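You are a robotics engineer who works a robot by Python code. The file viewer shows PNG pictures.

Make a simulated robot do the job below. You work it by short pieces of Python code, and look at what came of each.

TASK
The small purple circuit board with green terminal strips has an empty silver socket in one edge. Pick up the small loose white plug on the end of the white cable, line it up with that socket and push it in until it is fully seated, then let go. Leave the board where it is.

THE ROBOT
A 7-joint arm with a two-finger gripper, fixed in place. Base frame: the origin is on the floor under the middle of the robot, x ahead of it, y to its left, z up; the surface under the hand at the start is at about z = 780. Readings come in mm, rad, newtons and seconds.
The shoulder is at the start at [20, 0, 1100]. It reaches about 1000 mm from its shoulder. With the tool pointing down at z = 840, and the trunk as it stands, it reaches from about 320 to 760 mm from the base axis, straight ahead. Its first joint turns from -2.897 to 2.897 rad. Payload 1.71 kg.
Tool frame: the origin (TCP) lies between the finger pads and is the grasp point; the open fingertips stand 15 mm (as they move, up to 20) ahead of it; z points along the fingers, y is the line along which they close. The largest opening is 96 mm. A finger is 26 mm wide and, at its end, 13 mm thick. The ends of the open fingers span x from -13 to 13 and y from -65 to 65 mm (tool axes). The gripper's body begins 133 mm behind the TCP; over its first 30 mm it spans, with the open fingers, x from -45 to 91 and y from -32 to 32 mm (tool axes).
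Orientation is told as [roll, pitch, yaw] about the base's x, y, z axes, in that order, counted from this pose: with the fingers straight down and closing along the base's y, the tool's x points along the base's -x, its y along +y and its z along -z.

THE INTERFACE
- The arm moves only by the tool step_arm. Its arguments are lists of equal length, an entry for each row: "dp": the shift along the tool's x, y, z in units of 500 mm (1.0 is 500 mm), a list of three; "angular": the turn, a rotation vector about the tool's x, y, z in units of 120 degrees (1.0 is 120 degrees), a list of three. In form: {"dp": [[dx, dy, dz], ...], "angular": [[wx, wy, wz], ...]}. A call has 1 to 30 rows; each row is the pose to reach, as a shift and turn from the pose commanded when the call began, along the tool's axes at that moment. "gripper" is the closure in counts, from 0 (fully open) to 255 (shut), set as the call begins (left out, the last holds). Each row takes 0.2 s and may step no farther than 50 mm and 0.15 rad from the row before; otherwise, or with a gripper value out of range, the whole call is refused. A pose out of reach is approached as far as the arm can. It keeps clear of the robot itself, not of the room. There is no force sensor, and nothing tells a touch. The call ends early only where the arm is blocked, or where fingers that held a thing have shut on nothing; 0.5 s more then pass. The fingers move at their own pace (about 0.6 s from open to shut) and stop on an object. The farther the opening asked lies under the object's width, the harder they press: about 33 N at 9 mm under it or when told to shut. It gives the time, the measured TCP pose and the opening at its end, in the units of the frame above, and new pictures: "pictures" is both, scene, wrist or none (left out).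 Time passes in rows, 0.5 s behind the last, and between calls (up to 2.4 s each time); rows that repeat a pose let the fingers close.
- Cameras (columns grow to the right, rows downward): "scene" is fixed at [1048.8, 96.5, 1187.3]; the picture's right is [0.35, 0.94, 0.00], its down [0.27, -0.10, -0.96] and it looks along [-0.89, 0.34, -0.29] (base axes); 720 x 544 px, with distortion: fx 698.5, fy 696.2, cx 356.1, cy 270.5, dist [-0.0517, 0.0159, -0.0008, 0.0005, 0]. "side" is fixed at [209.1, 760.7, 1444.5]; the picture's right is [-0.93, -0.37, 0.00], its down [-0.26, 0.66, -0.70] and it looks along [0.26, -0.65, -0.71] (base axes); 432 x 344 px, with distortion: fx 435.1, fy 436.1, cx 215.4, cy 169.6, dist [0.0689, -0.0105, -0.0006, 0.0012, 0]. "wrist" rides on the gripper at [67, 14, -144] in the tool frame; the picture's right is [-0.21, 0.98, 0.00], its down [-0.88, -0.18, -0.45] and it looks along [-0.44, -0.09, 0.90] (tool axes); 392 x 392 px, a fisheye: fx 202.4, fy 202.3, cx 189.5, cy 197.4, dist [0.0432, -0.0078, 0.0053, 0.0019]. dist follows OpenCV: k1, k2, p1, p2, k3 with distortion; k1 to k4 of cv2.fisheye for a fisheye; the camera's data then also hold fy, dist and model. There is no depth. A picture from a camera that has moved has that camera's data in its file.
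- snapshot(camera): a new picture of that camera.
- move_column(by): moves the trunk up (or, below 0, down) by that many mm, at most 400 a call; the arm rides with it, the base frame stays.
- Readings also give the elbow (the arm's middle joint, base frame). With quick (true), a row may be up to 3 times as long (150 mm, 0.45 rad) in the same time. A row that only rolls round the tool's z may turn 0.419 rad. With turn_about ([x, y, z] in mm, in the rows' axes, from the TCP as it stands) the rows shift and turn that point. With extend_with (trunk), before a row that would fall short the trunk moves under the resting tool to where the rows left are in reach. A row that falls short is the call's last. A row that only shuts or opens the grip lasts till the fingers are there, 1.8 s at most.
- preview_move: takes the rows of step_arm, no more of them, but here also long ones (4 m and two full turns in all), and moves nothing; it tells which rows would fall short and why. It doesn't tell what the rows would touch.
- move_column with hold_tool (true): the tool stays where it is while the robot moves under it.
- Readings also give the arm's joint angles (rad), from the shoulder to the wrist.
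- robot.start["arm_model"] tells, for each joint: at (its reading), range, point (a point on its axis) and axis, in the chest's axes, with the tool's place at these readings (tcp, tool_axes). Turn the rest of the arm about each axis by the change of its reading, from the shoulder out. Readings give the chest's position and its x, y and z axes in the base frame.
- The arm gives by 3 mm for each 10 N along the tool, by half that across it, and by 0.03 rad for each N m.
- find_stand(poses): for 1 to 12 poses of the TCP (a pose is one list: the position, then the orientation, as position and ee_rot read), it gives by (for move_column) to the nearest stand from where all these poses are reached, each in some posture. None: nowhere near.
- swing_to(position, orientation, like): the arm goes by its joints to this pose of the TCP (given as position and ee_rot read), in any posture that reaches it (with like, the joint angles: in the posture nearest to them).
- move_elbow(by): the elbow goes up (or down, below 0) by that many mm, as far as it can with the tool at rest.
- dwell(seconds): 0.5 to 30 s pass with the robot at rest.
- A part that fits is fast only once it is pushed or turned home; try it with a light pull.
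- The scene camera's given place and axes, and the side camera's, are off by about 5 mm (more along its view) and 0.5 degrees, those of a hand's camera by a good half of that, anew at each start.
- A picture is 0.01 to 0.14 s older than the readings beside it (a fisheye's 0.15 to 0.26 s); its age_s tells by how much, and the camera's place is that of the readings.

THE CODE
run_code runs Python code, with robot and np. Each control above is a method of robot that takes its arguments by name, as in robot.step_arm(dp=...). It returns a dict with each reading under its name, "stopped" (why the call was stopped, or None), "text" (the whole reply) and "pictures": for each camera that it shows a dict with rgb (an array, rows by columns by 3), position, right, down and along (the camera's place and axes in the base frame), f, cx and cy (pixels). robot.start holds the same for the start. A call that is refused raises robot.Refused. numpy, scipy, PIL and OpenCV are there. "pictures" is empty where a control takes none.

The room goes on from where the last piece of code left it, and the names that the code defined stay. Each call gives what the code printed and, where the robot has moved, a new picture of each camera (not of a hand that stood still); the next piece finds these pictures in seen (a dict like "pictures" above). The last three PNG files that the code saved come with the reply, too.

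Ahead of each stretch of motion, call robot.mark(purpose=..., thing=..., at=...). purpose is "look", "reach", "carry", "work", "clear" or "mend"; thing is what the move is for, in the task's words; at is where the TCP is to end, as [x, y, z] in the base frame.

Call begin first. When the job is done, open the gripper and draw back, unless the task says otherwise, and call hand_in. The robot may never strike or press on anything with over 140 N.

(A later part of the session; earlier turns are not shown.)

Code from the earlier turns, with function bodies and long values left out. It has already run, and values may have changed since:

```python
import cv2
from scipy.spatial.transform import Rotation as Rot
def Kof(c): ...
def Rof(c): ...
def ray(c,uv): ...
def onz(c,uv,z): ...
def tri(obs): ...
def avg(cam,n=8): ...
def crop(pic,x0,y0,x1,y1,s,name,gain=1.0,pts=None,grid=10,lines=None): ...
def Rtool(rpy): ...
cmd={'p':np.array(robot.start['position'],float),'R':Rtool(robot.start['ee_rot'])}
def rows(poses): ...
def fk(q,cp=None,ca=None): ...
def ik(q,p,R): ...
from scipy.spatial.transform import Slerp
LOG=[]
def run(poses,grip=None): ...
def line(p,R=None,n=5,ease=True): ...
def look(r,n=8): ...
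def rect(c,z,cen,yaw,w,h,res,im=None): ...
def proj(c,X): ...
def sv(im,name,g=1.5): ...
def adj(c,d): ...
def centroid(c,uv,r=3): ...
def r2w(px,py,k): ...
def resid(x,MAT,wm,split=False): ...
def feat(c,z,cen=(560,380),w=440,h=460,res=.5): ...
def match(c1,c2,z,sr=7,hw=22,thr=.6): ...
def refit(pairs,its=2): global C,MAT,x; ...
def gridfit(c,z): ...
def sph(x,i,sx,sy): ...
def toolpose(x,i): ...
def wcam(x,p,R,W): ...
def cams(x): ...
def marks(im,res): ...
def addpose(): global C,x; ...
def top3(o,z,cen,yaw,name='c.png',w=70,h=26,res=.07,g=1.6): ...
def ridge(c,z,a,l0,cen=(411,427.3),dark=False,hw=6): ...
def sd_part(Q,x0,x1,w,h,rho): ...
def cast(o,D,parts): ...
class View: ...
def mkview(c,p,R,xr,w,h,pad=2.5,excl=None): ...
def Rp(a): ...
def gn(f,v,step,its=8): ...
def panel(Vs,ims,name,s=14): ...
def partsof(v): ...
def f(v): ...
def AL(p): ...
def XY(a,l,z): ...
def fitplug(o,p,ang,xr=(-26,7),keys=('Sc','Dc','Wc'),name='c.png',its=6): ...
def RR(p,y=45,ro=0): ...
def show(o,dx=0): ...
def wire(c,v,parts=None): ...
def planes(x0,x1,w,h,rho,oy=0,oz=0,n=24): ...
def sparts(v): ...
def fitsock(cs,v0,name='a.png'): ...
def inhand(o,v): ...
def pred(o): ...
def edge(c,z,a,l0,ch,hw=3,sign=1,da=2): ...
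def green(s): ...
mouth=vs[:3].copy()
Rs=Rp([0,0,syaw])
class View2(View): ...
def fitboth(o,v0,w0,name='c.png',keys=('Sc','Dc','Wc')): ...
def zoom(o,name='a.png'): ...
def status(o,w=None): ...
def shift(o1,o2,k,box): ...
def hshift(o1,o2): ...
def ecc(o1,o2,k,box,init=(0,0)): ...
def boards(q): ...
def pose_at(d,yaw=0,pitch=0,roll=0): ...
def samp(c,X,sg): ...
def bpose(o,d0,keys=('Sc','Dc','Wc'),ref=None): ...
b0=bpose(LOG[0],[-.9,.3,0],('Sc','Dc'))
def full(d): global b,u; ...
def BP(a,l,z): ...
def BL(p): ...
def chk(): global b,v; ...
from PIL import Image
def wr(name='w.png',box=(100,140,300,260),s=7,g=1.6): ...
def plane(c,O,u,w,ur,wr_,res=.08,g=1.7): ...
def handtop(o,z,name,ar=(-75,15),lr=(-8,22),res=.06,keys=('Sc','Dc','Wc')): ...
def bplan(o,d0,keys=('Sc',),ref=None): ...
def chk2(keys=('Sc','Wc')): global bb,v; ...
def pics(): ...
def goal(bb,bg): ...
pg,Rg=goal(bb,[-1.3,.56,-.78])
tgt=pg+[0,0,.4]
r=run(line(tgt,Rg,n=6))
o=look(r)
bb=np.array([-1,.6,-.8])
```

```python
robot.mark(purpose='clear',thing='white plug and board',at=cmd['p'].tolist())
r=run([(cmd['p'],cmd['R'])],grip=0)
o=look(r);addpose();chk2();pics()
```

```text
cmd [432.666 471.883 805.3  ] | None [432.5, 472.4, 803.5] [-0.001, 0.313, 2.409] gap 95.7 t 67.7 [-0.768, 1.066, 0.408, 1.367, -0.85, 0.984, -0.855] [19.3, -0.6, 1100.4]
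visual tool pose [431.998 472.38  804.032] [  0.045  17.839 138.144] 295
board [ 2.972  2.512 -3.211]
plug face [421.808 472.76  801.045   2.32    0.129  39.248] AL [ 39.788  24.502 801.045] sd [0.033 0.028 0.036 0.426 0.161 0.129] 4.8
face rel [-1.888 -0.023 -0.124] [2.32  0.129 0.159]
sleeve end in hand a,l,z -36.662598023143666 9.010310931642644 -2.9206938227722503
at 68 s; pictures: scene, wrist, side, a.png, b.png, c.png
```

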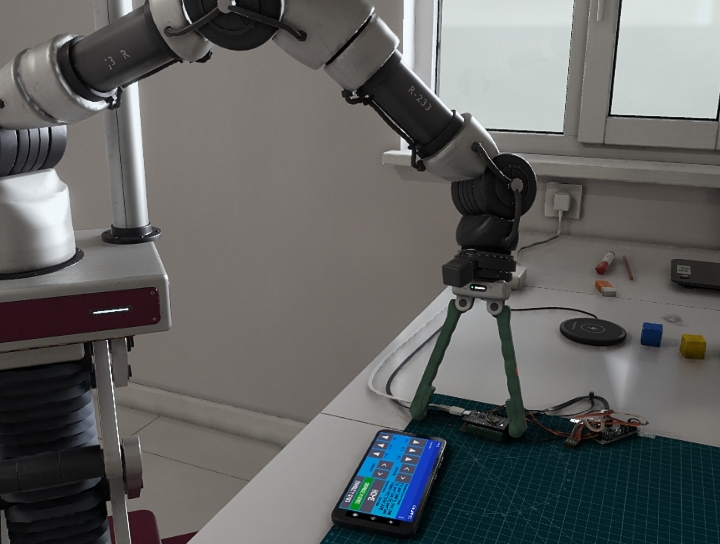

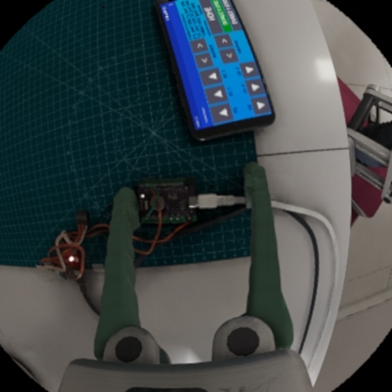

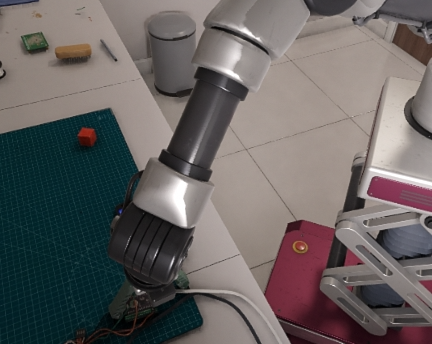

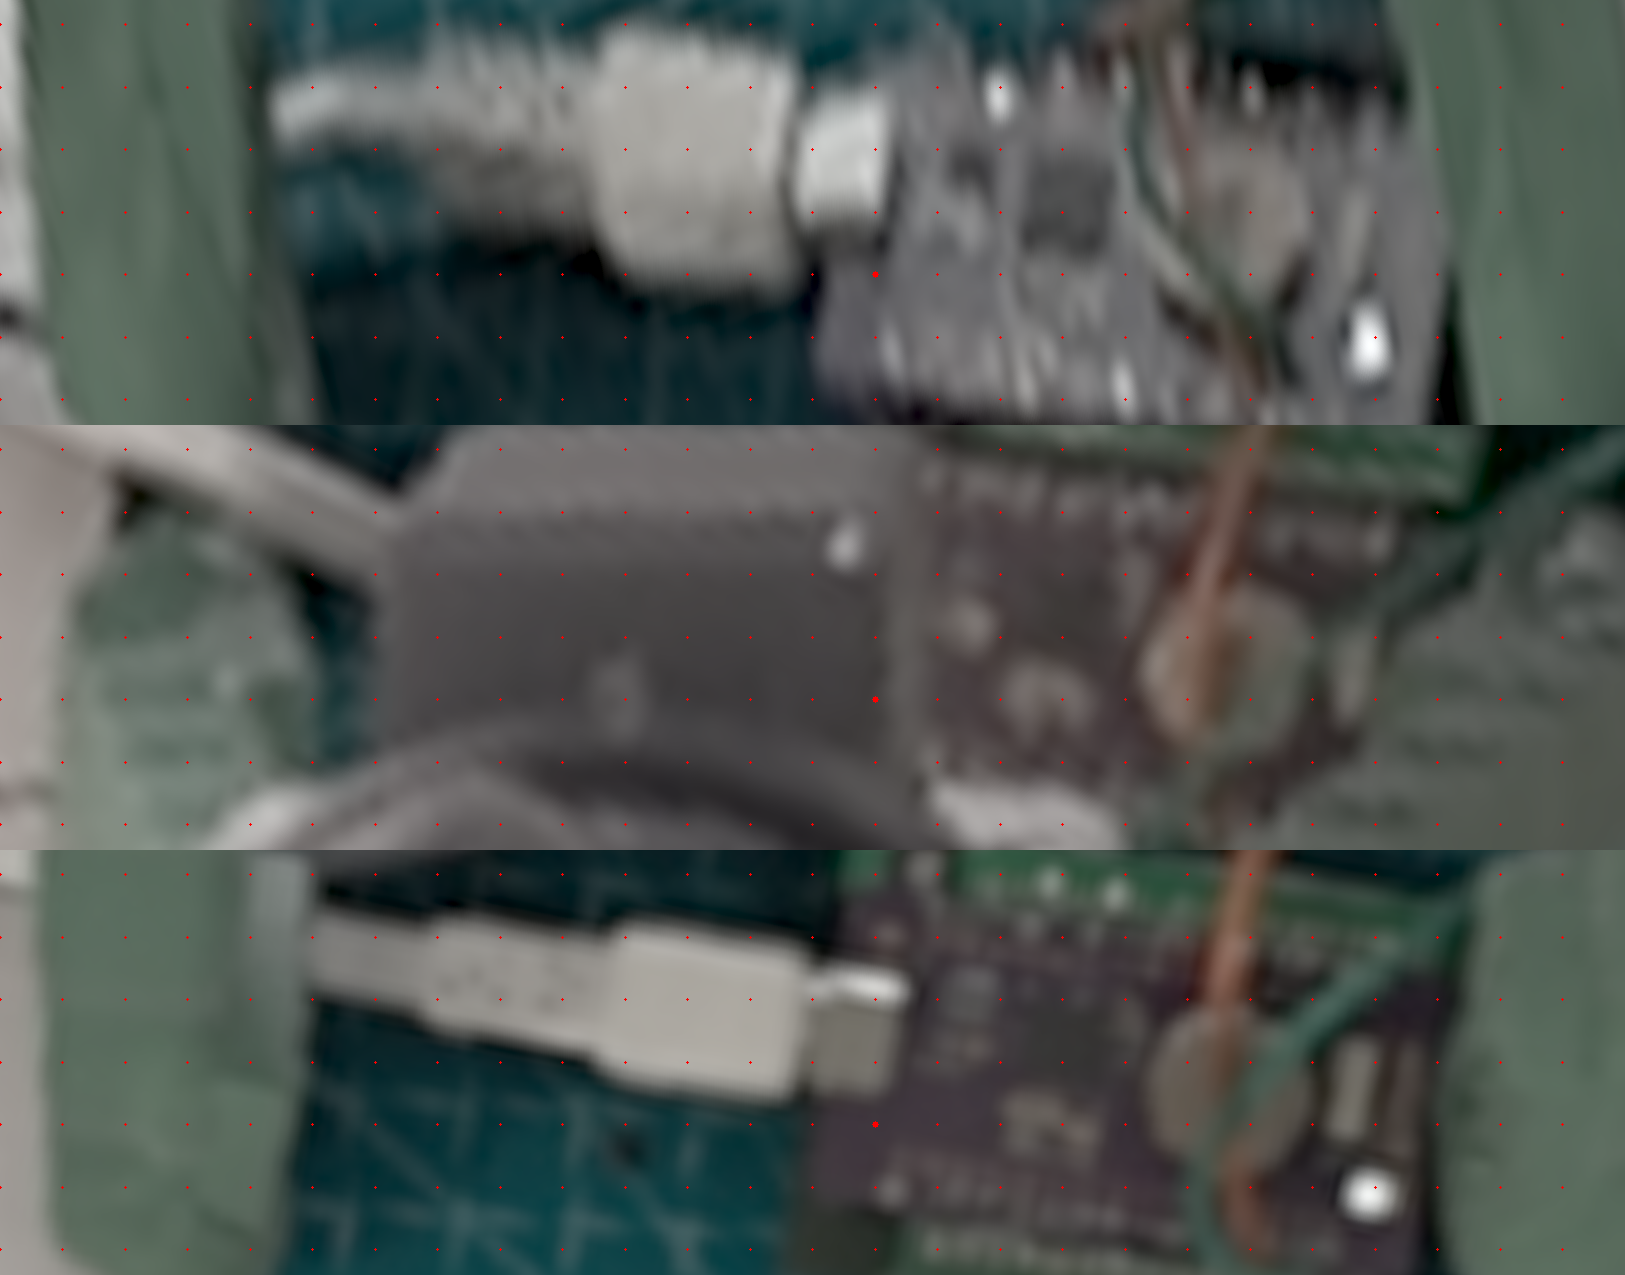

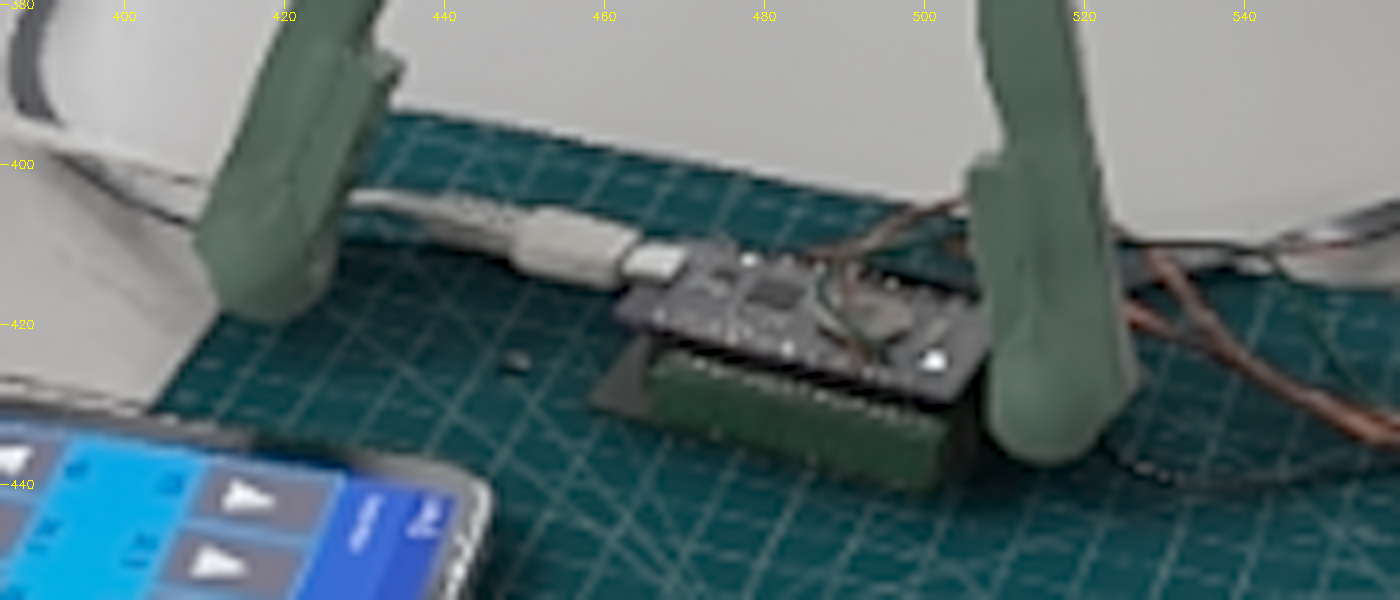

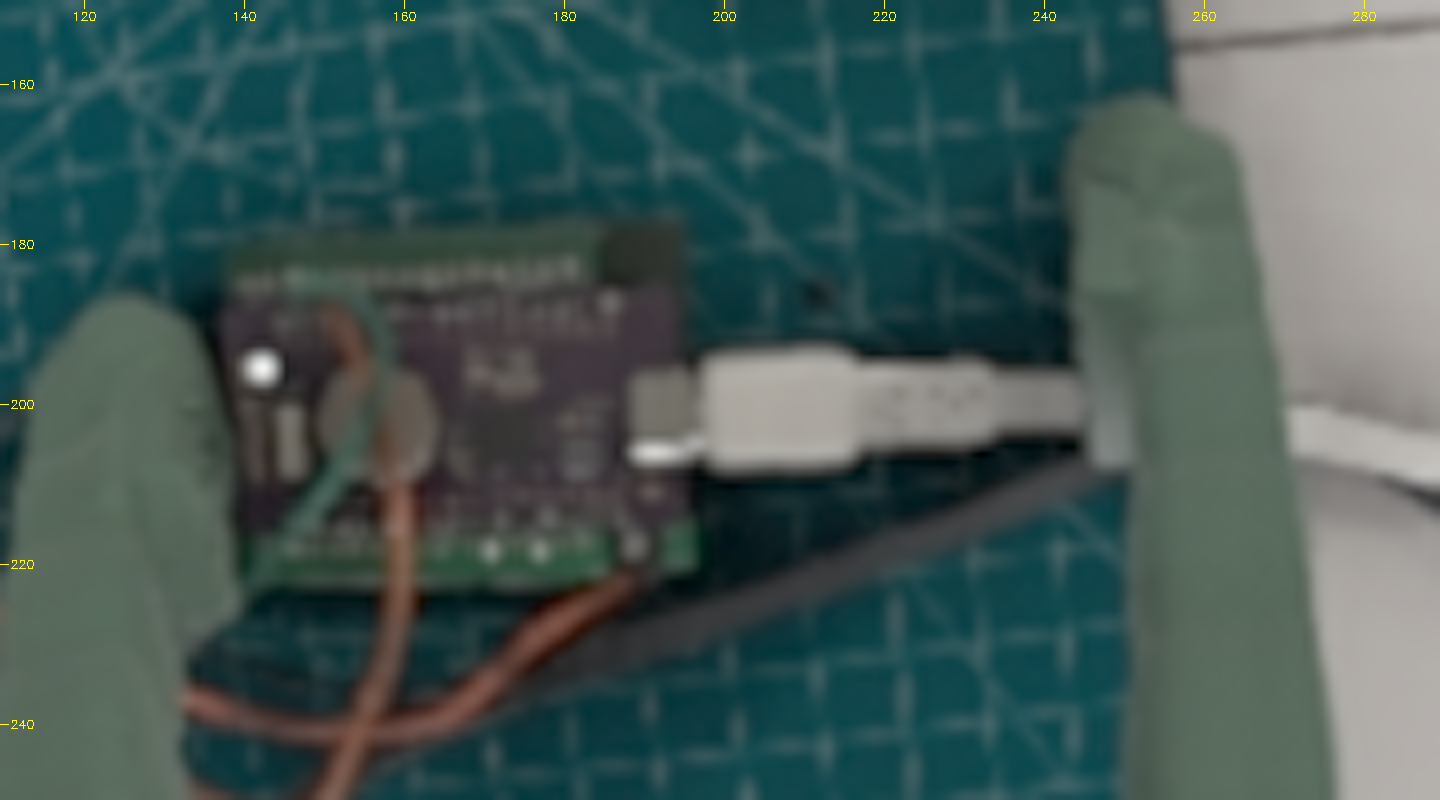

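```python
try: boards(o)
except Exception as e: print(e)
crop(LOG[0]['S'],440,370,680,470,6,'a.png',1.6,grid=20)
crop(o['S'],440,370,680,470,6,'b.png',1.6,grid=20)
Image.fromarray(np.vstack([np.array(Image.open(n)) for n in ('a.png','b.png')])).save('a.png')
crop(o['W'],20,120,360,330,4,'b.png',1.7,grid=20)
```

```text
conn [8.747 1.08 ] 2nd [ 6.312 -0.678] board [2.786 0.297] | W plug [  9.144 -13.333] sock [-0.086 -0.256] far [0.828 5.311]
at 68 s; pictures: a.png, b.png
```

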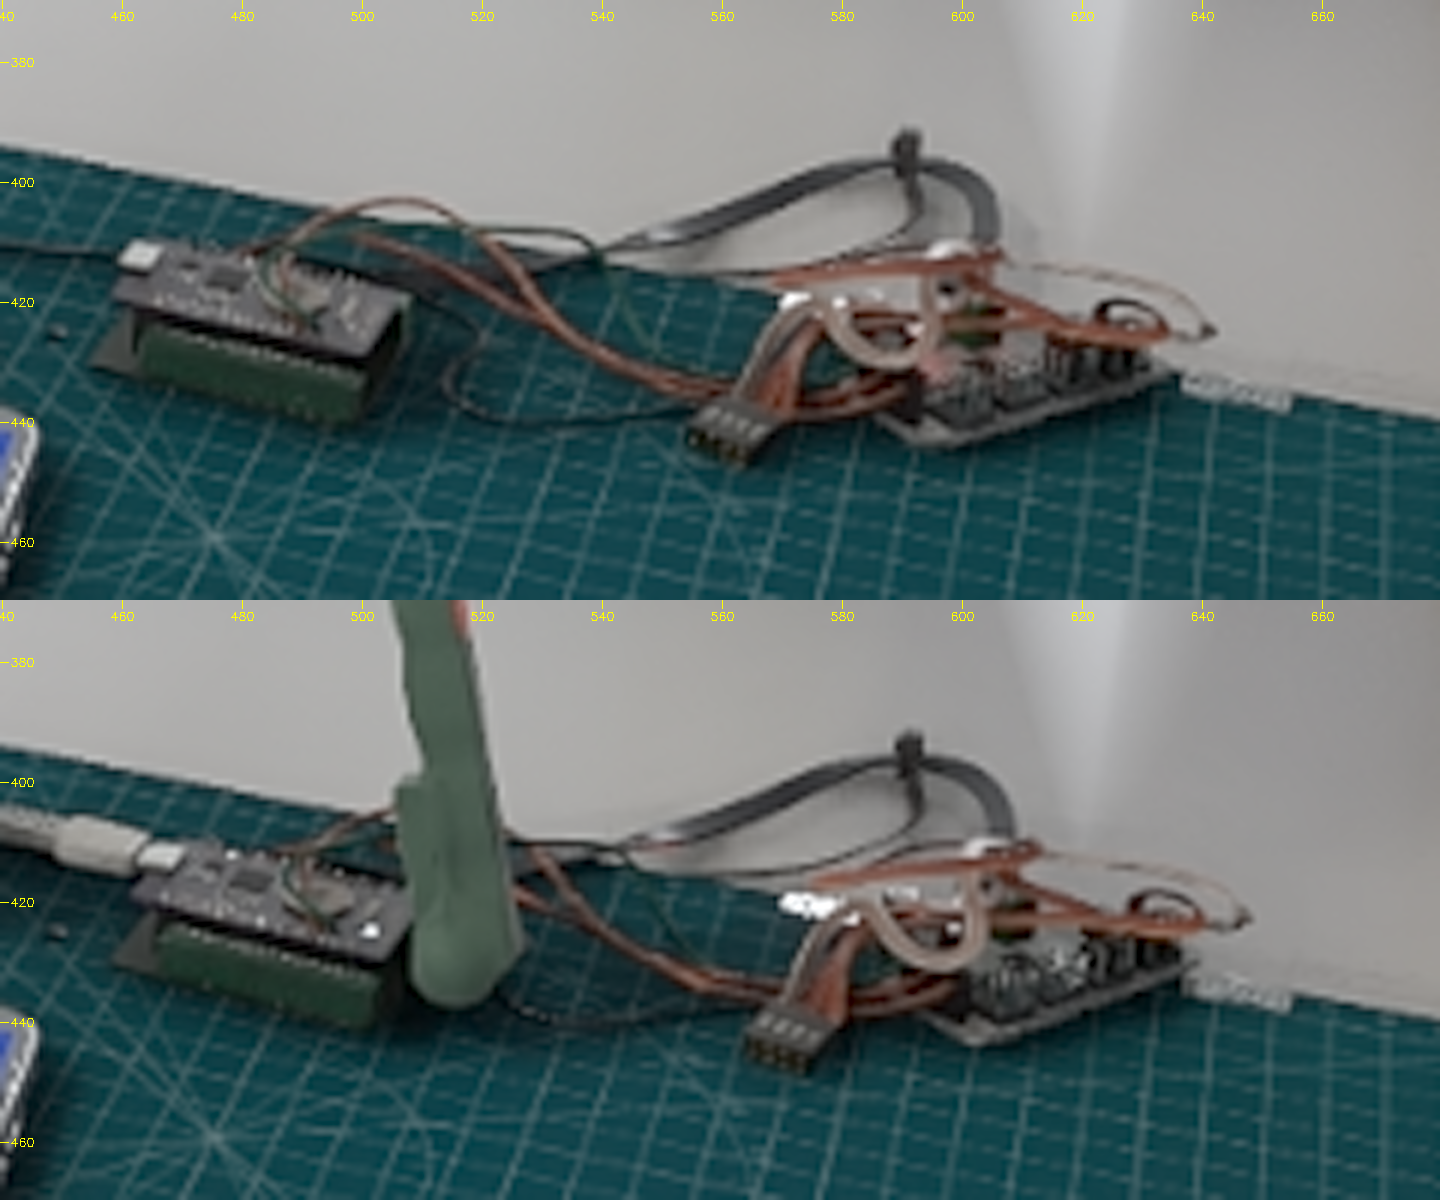

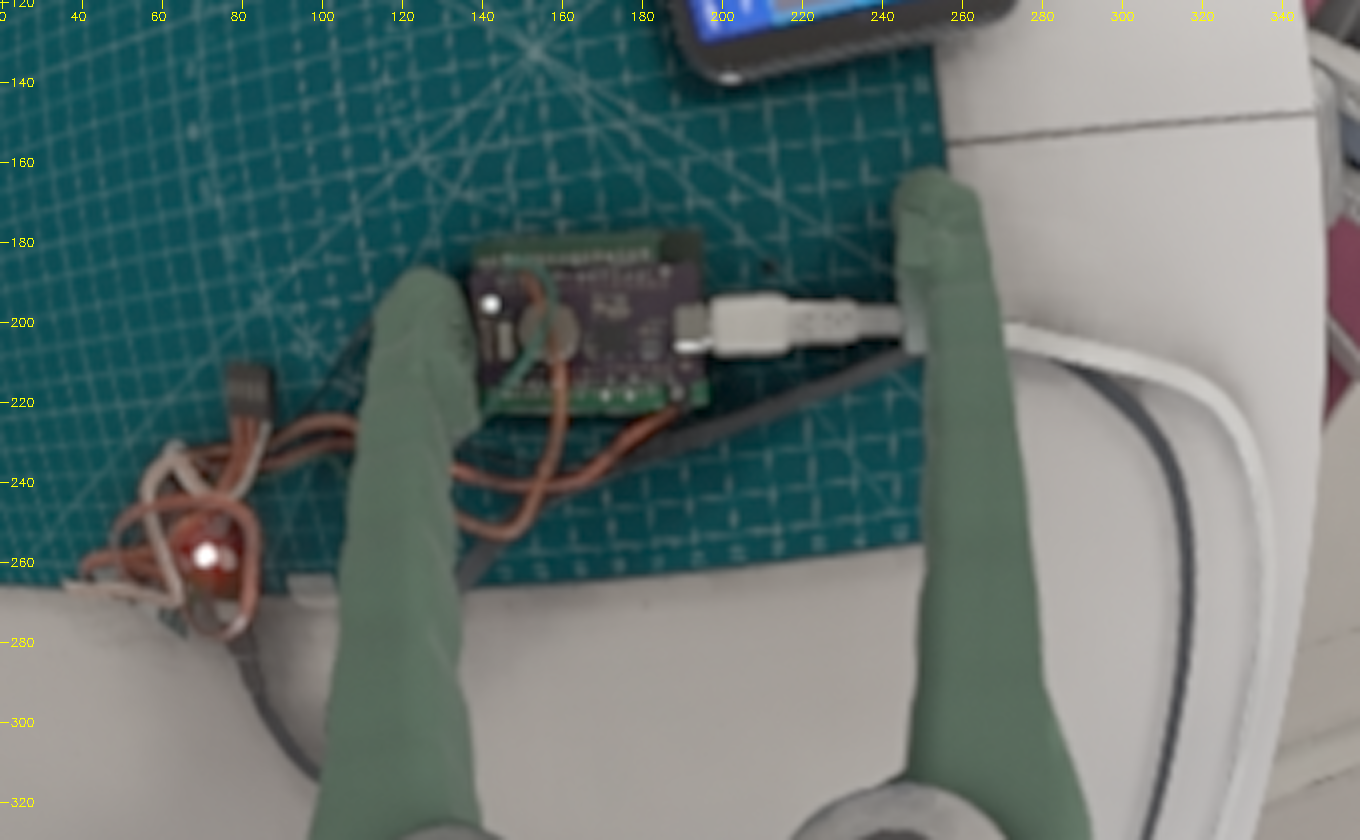

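```python
p0=cmd['p'].copy();ua,wa=Rs[:,0],Rs[:,1]
p1=p0-9.3*ua-1.5*wa+[0,0,.8]
p2=p0-1.0*ua-4.0*wa+[0,0,1.5]
robot.mark(purpose='mend',thing='purple circuit board: nudge it back to where it lay',at=p2.tolist())
e=lambda t:t*t*(3-2*t)
P=[(p0+(p1-p0)*e(t),cmd['R']) for t in np.linspace(0,1,6)[1:]]
P+=[(p1+ua*((p2-p1)@ua)*e(t)+((p2-p1)-ua*((p2-p1)@ua))*t**3,cmd['R']) for t in np.linspace(0,1,7)[1:]]
r=run(P)
o=look(r);addpose();bb=np.array([0,1,-2.]);chk2();boards(o);pics()
```

```text
cmd [434.618 468.251 806.8  ] | None [434.5, 468.6, 805.0] [-0.001, 0.313, 2.409] gap 95.7 t 70.2 [-0.761, 1.059, 0.407, 1.375, -0.848, 0.983, -0.86] [19.3, -0.6, 1100.4]
visual tool pose [433.288 468.672 806.044] [  0.023  17.816 138.134] 303
board [ 0.501  0.994 -2.831]
plug face [421.043 470.024 801.018   1.891   0.42   40.295] AL [ 37.312  23.109 801.018] sd [0.038 0.03  0.045 0.425 0.203 0.166] 5.3
face rel [-1.825  0.002 -0.152] [1.891 0.42  0.826]
sleeve end in hand a,l,z -37.53899876377777 10.581104398320525 -4.809463761754387
conn [ 3.061 -0.747] 2nd [ 1.872 -1.269] board [0.763 0.534] | W plug [ 0.884 -7.693] sock [-0.175  0.912] far [-0.695 -2.   ]
at 70 s; pictures: scene, wrist, side, a.png, b.png, c.png
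```

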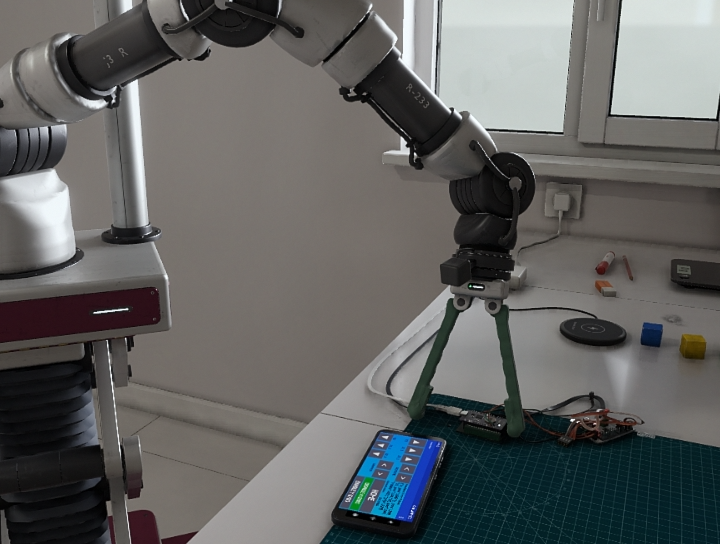

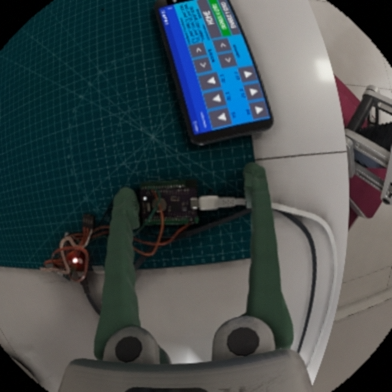

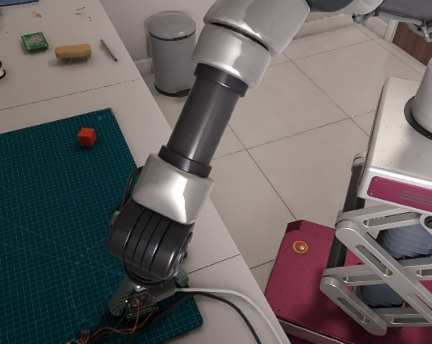

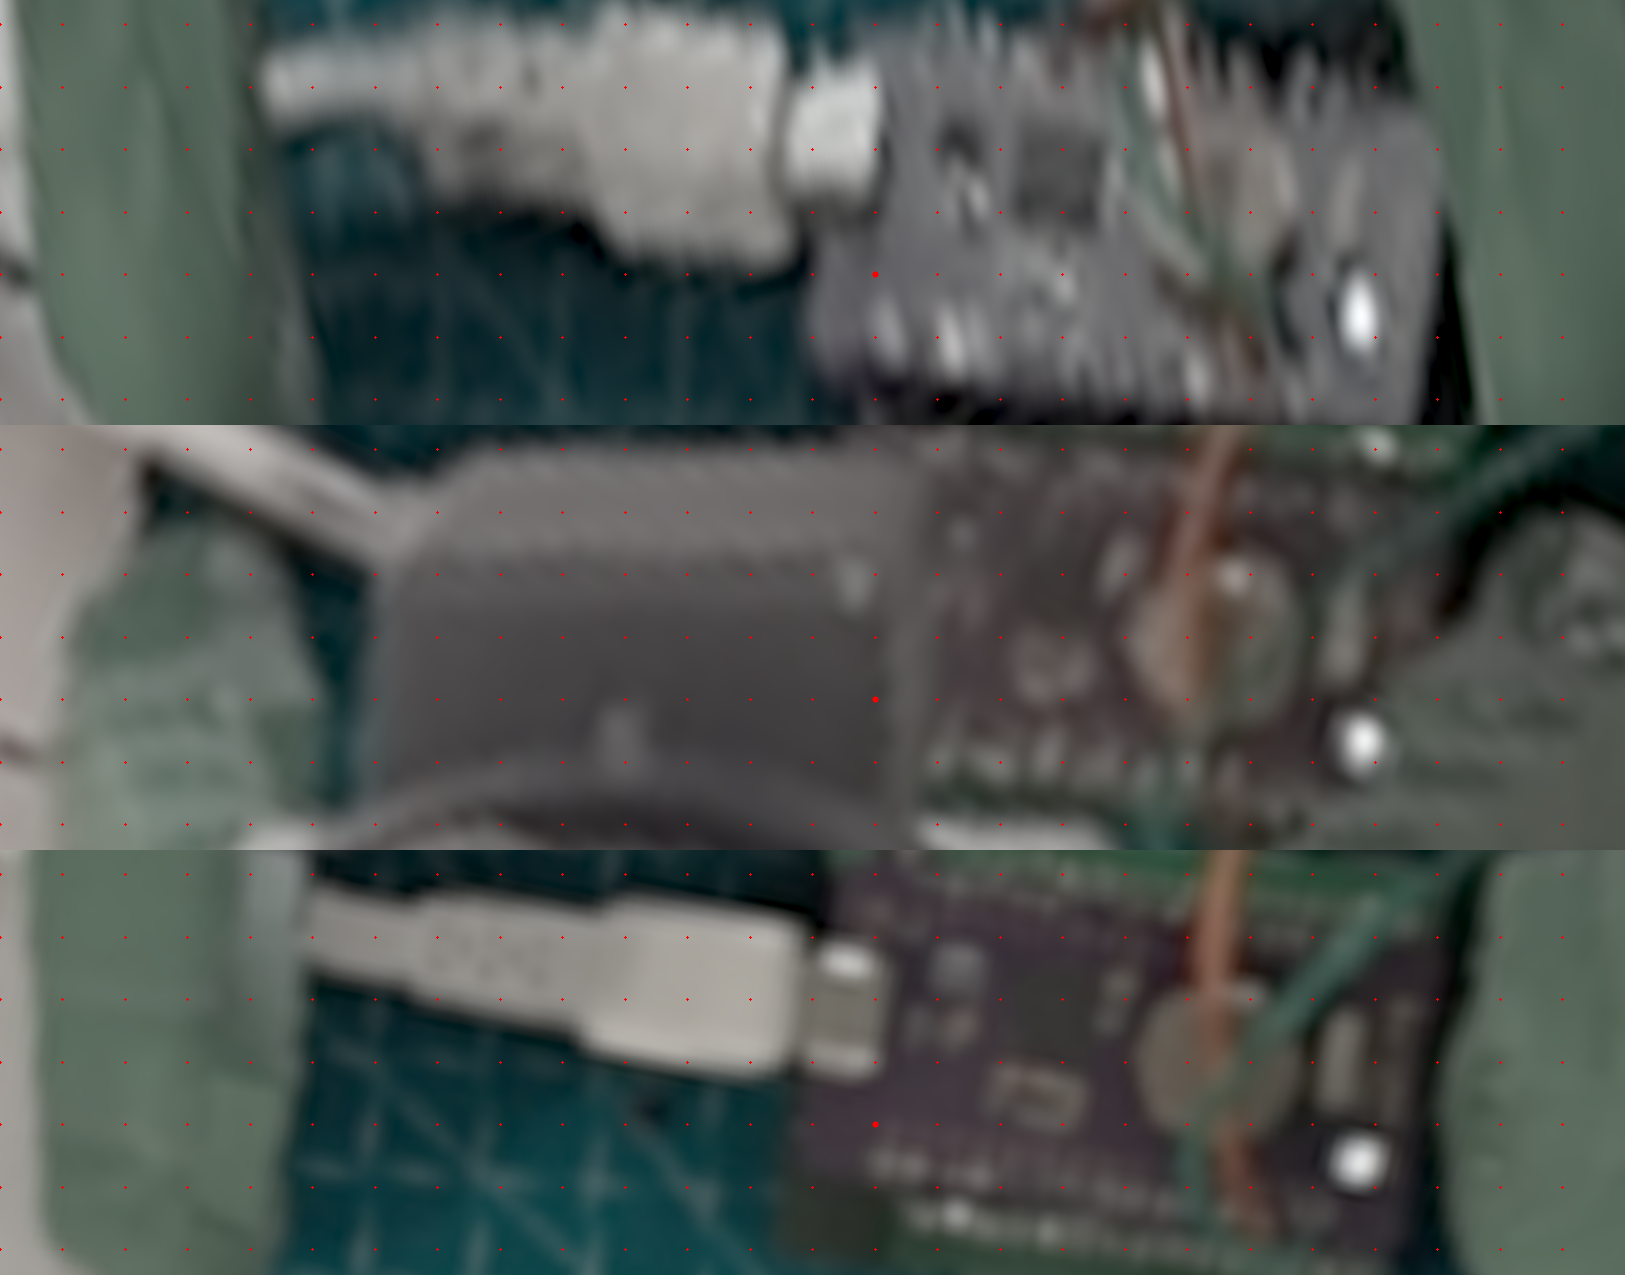

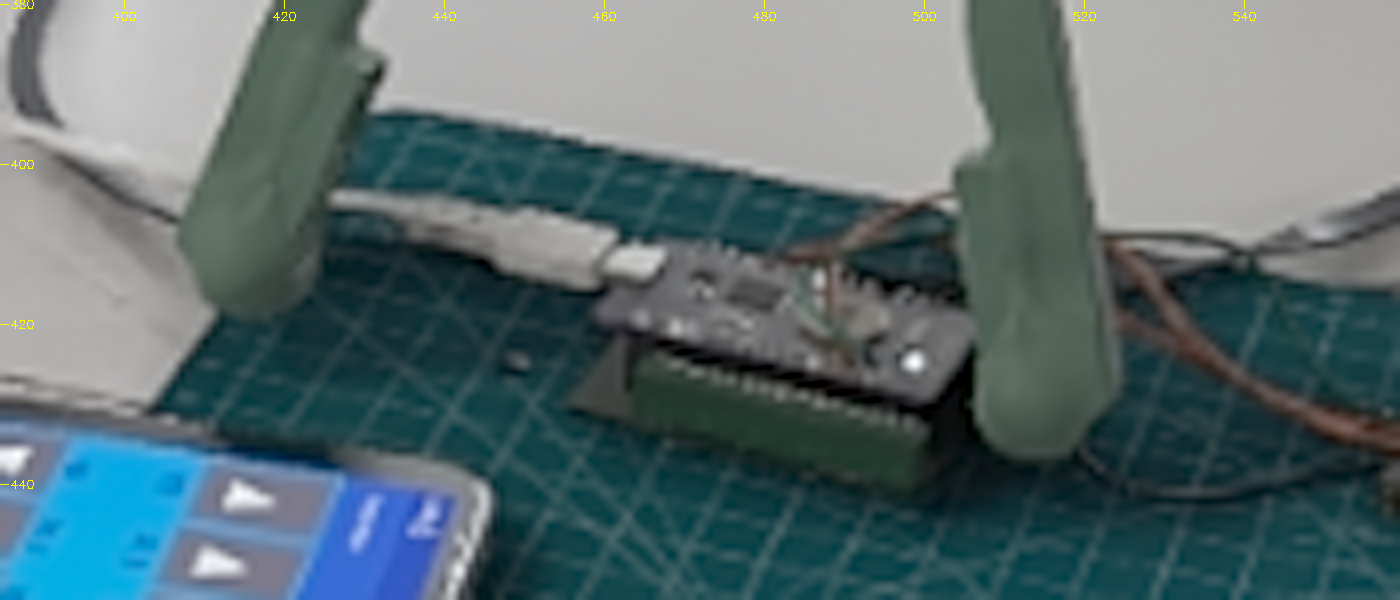

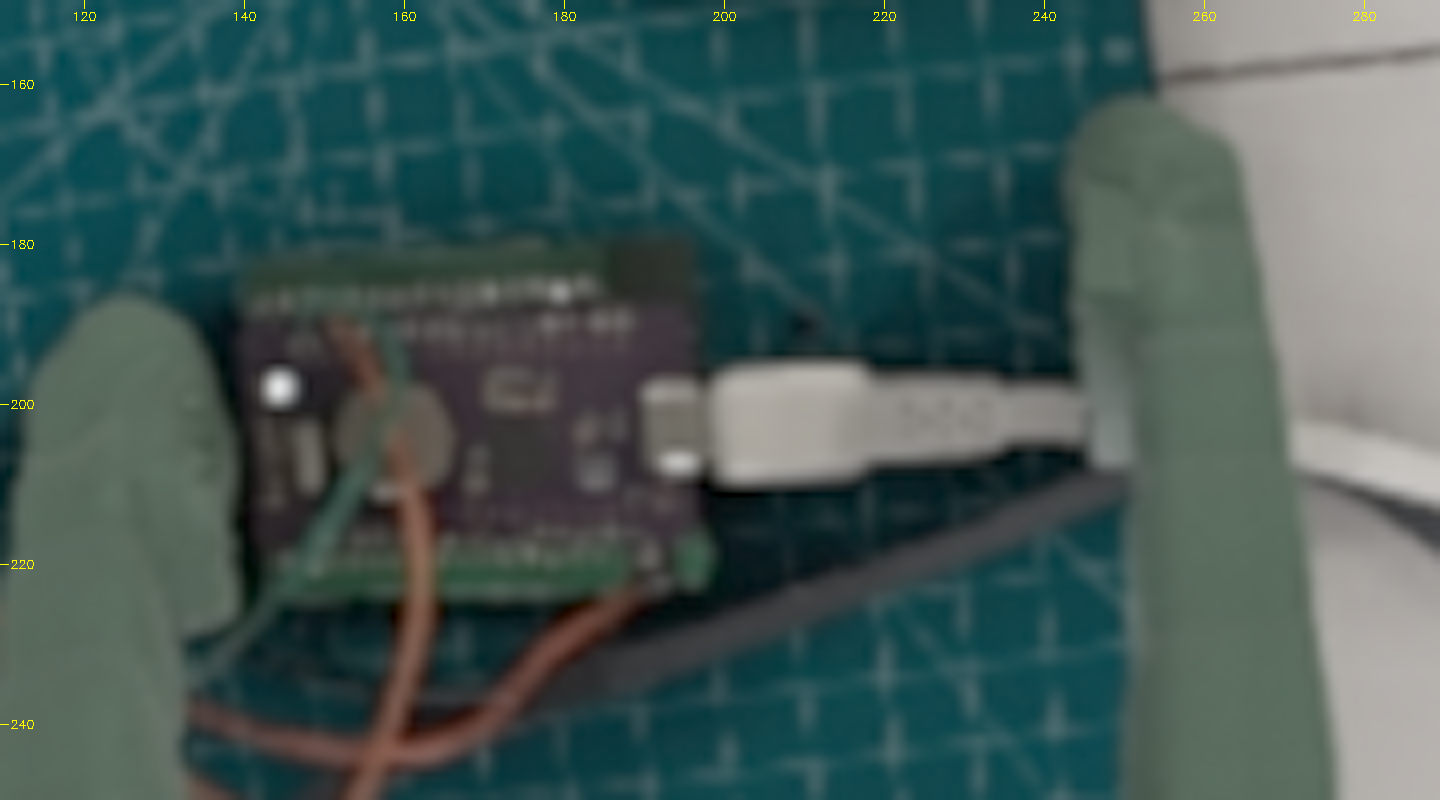

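```python
p0=cmd['p'].copy();R0_=cmd['R'];Re=RR(0,138)
side=2.5*ua-4*wa
pe=p0+side-25*wa+[0,0,115]
robot.mark(purpose='clear',thing='white plug and board',at=pe.tolist())
sl=Slerp([0,1],Rot.from_matrix([R0_,Re]))
P=[]
for t in np.linspace(0,1,11)[1:]:
    s=e(t);s2=e(np.clip((t-.25)/.75,0,1))
    P.append((p0+side*min(1,t*5)-25*wa*s2+[0,0,115*s],sl(s2).as_matrix()))
r=run(P)
o=look(r);addpose();chk2(('Sc','Dc'));boards(o)
b=np.r_[bb[:2],0,0,0,bb[2]];chk()
```

```text
cmd [455.985 448.484 921.8  ] | None [455.1, 446.5, 921.6] [-0.005, -0.002, 2.408] gap 95.7 t 72.7 [-0.436, 0.894, 0.672, 1.412, -0.613, 1.031, -1.171] [19.2, -0.5, 1100.5]
visual tool pose [455.288 446.245 921.502] [ -0.106  -0.206 137.894] 333
board [ 1.029  0.986 -3.112]
plug face [421.557 469.815 801.292   1.513   0.144  39.613] AL [ 37.527  22.597 801.292] sd [0.049 0.041 0.037 0.406 0.139 0.176] 5.7
face rel [-2.086 -0.514  0.122] [1.513 0.144 0.426]
sleeve end in hand a,l,z -38.2070746938739 41.82843697926542 -120.13658267166772
conn [ 3.064 -0.269] 2nd [ 2.038 -1.261] board [1.219 0.751] | W plug [-2.653 -7.018] sock [0.01  4.985] far [-1.392 -1.857]
hand [ -2.207 -40.738 921.502]
board [ 0.995  1.273 -0.185  0.237 -0.136 -3.235]
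plug face [421.325 470.032 801.123   1.263   0.479  40.104] AL [ 37.517  22.915 801.123] sd [0.047 0.038 0.042 0.405 0.153 0.156] 5.8
face rel [-2.077 -0.488  0.145] [1.029 0.62  1.037]
at 73 s; pictures: scene, wrist, side, a.png, b.png, c.png
```

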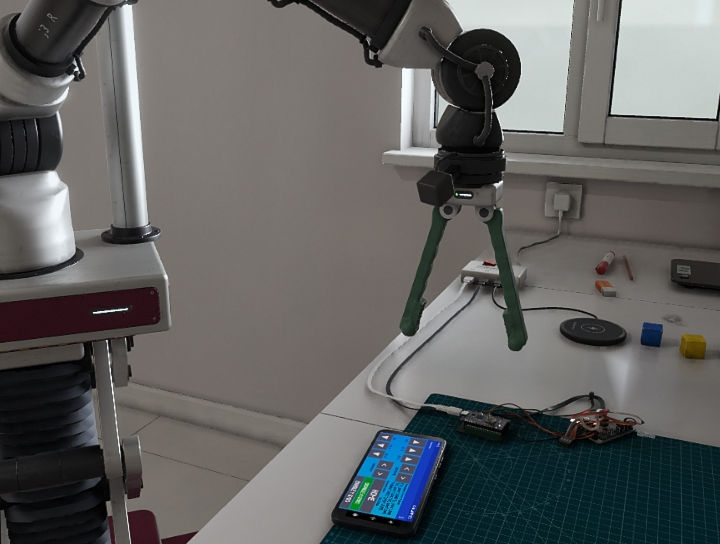

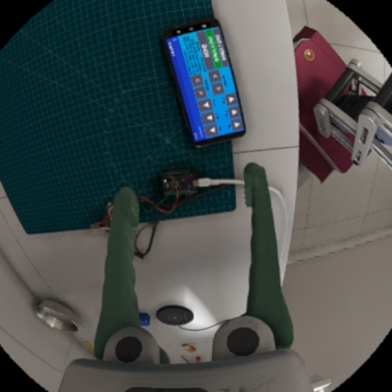

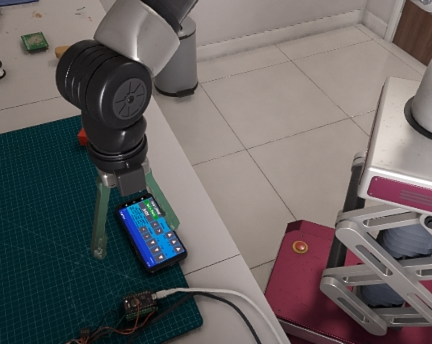

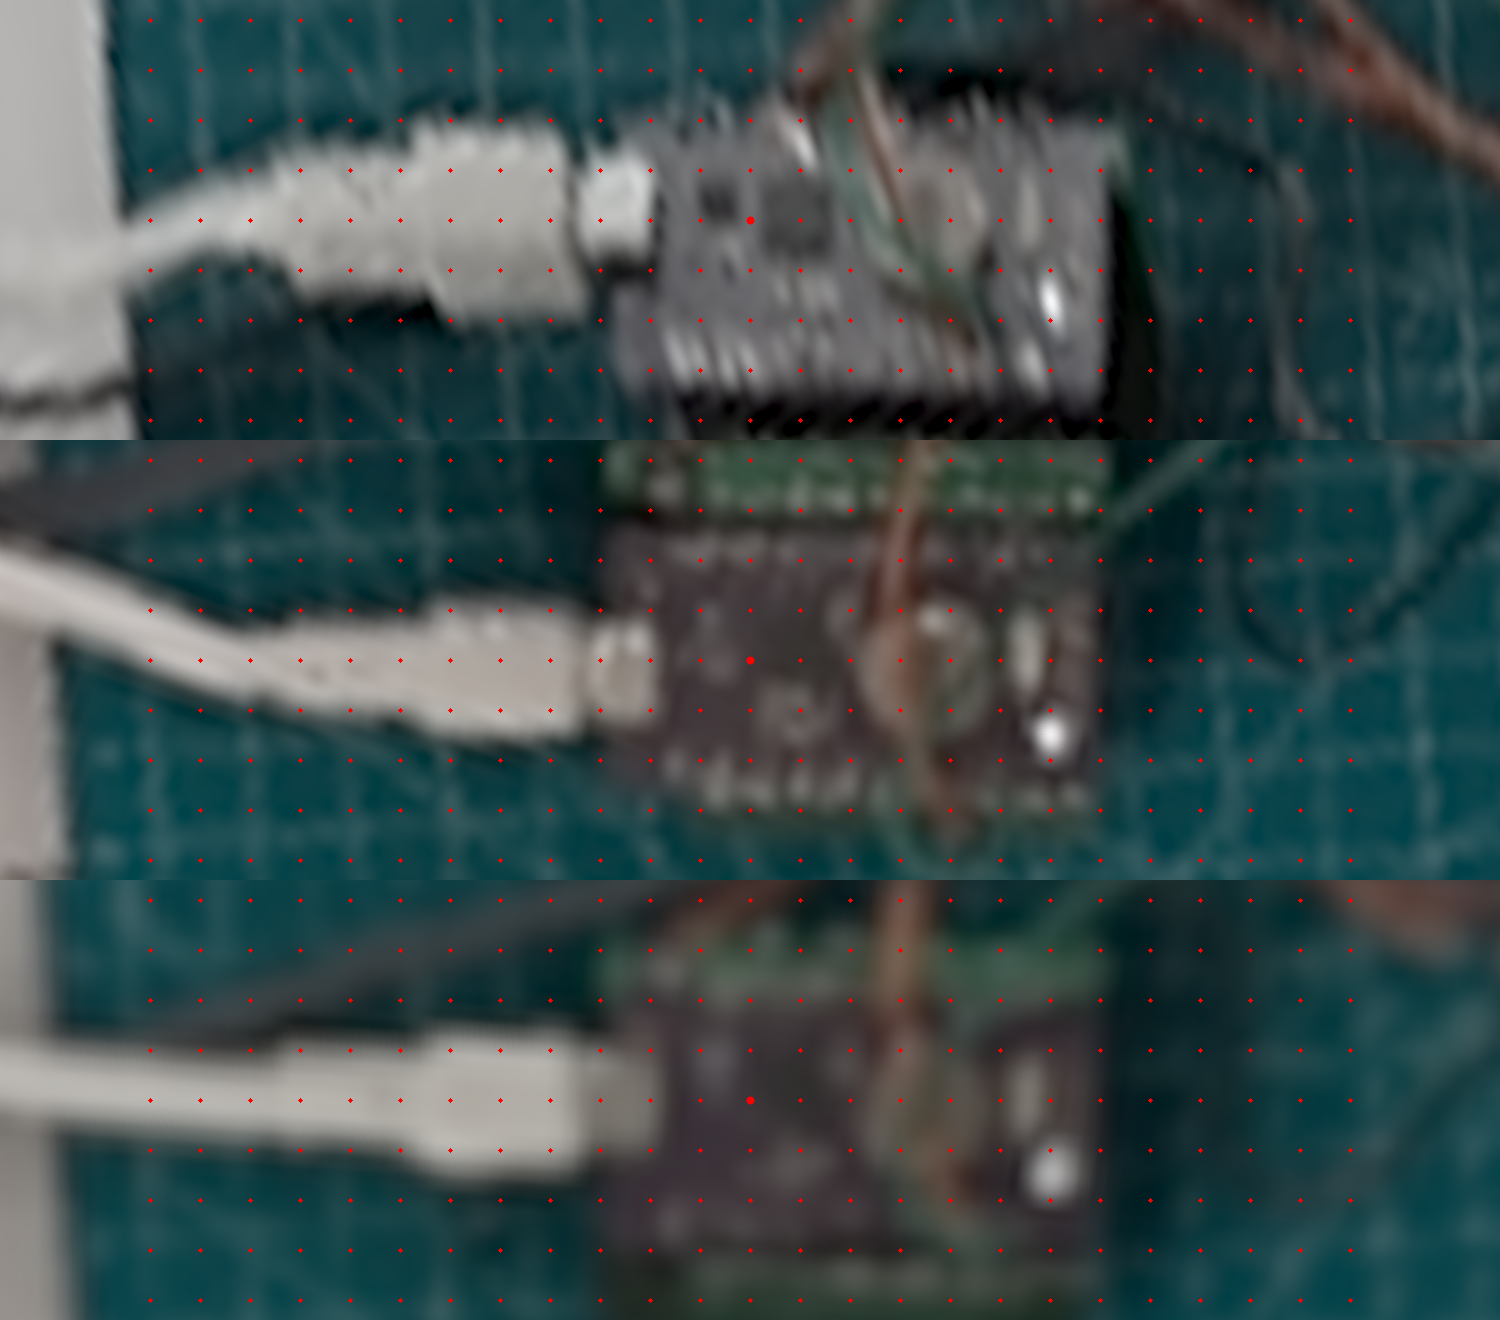

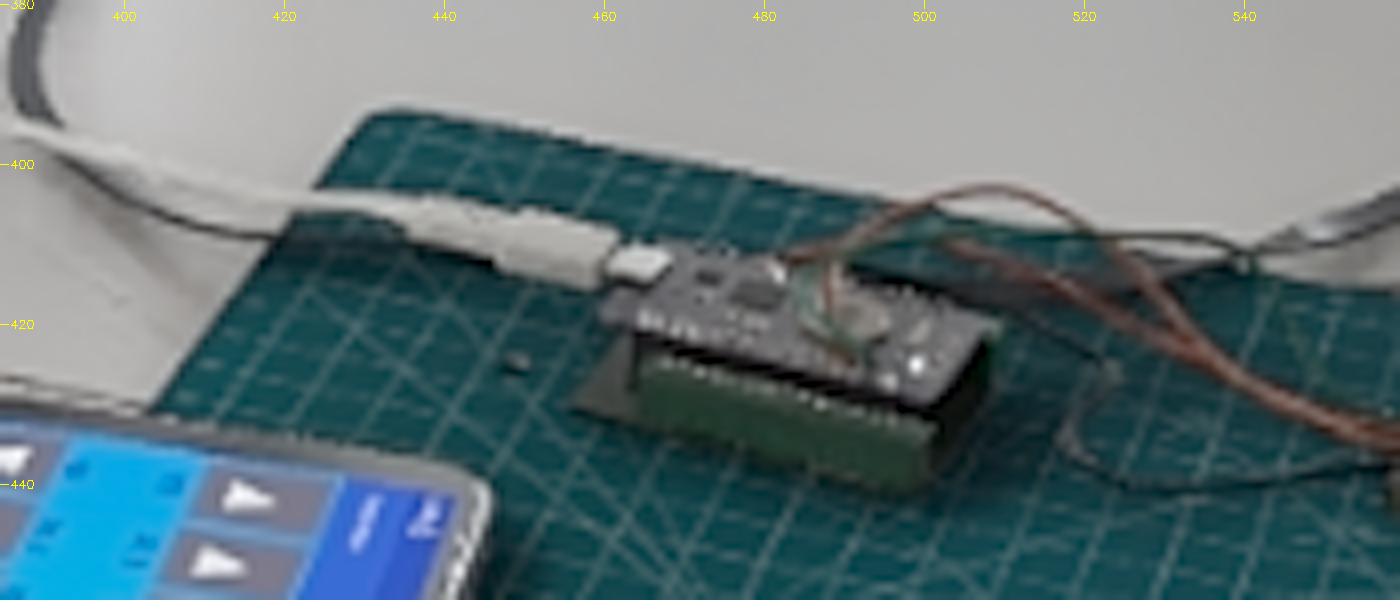

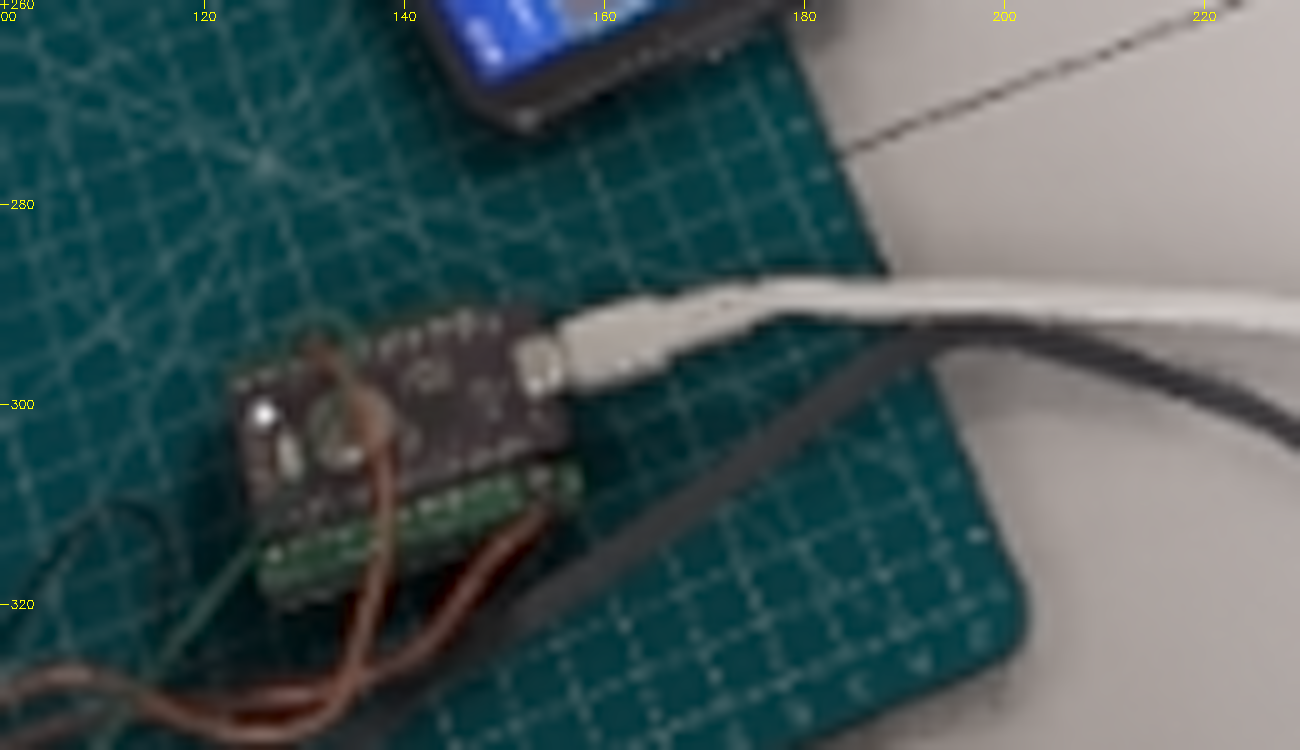

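```python
o49=o
r=robot.dwell(seconds=8)
o=look(r);addpose();chk2(('Sc','Dc'));boards(o);chk()
def cr(q,k,box,s=14):
    return cv2.resize(q[k]['rgb'][box[1]:box[3],box[0]:box[2]].astype(np.float32),None,fx=s,fy=s,interpolation=cv2.INTER_NEAREST)
ims=[]
for k,box in (('S',(430,398,510,432)),('D',(110,280,190,314))):
    A,B=cr(o49,k,box,9),cr(o,k,box,9);ims.append(np.vstack([A,B,(128+3*(B-A))]))
Image.fromarray(np.hstack(ims).clip(0,255).astype(np.uint8)).save('a.png')
for k,bp,bd in (('S',(440,402,459,418)),)*0 or (('S',(440,402,459,418),(466,410,500,438)),('D',(156,286,172,301),(126,292,150,318))):
    print(k,'plug',ecc(o49,o,k,bp),'board',ecc(o49,o,k,bd))
```

```text
visual tool pose [454.653 446.914 922.111] [ -0.062  -0.176 137.918] 331
board [ 1.028  0.992 -3.117]
plug face [421.596 469.928 801.263   1.459   0.303  40.008] AL [ 37.635  22.65  801.263] sd [0.05  0.044 0.039 0.406 0.146 0.202] 5.7
face rel [-1.983 -0.457  0.093] [1.459 0.303 0.826]
sleeve end in hand a,l,z -38.10002609211706 40.759064913822506 -120.6917988385203
conn [ 3.067 -0.268] 2nd [ 2.036 -1.261] board [1.221 0.749] | W plug [3.68 4.98] sock [3.126 4.56 ] far [ 0.487 -0.018]
hand [ -2.252 -39.816 922.111]
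board [ 0.997  1.282 -0.191  0.224 -0.151 -3.251]
plug face [421.475 469.974 801.195   1.496   0.362  39.884] AL [ 37.582  22.768 801.195] sd [0.04  0.036 0.034 0.363 0.138 0.158] 5.4
face rel [-1.998 -0.637  0.224] [1.274 0.517 0.833]
S plug [0.011 0.004] board [0.007 0.002]
D plug [ 0.005 -0.001] board [0.003 0.006]
at 81 s; pictures: scene, wrist, side, b.png, c.png, a.png
```

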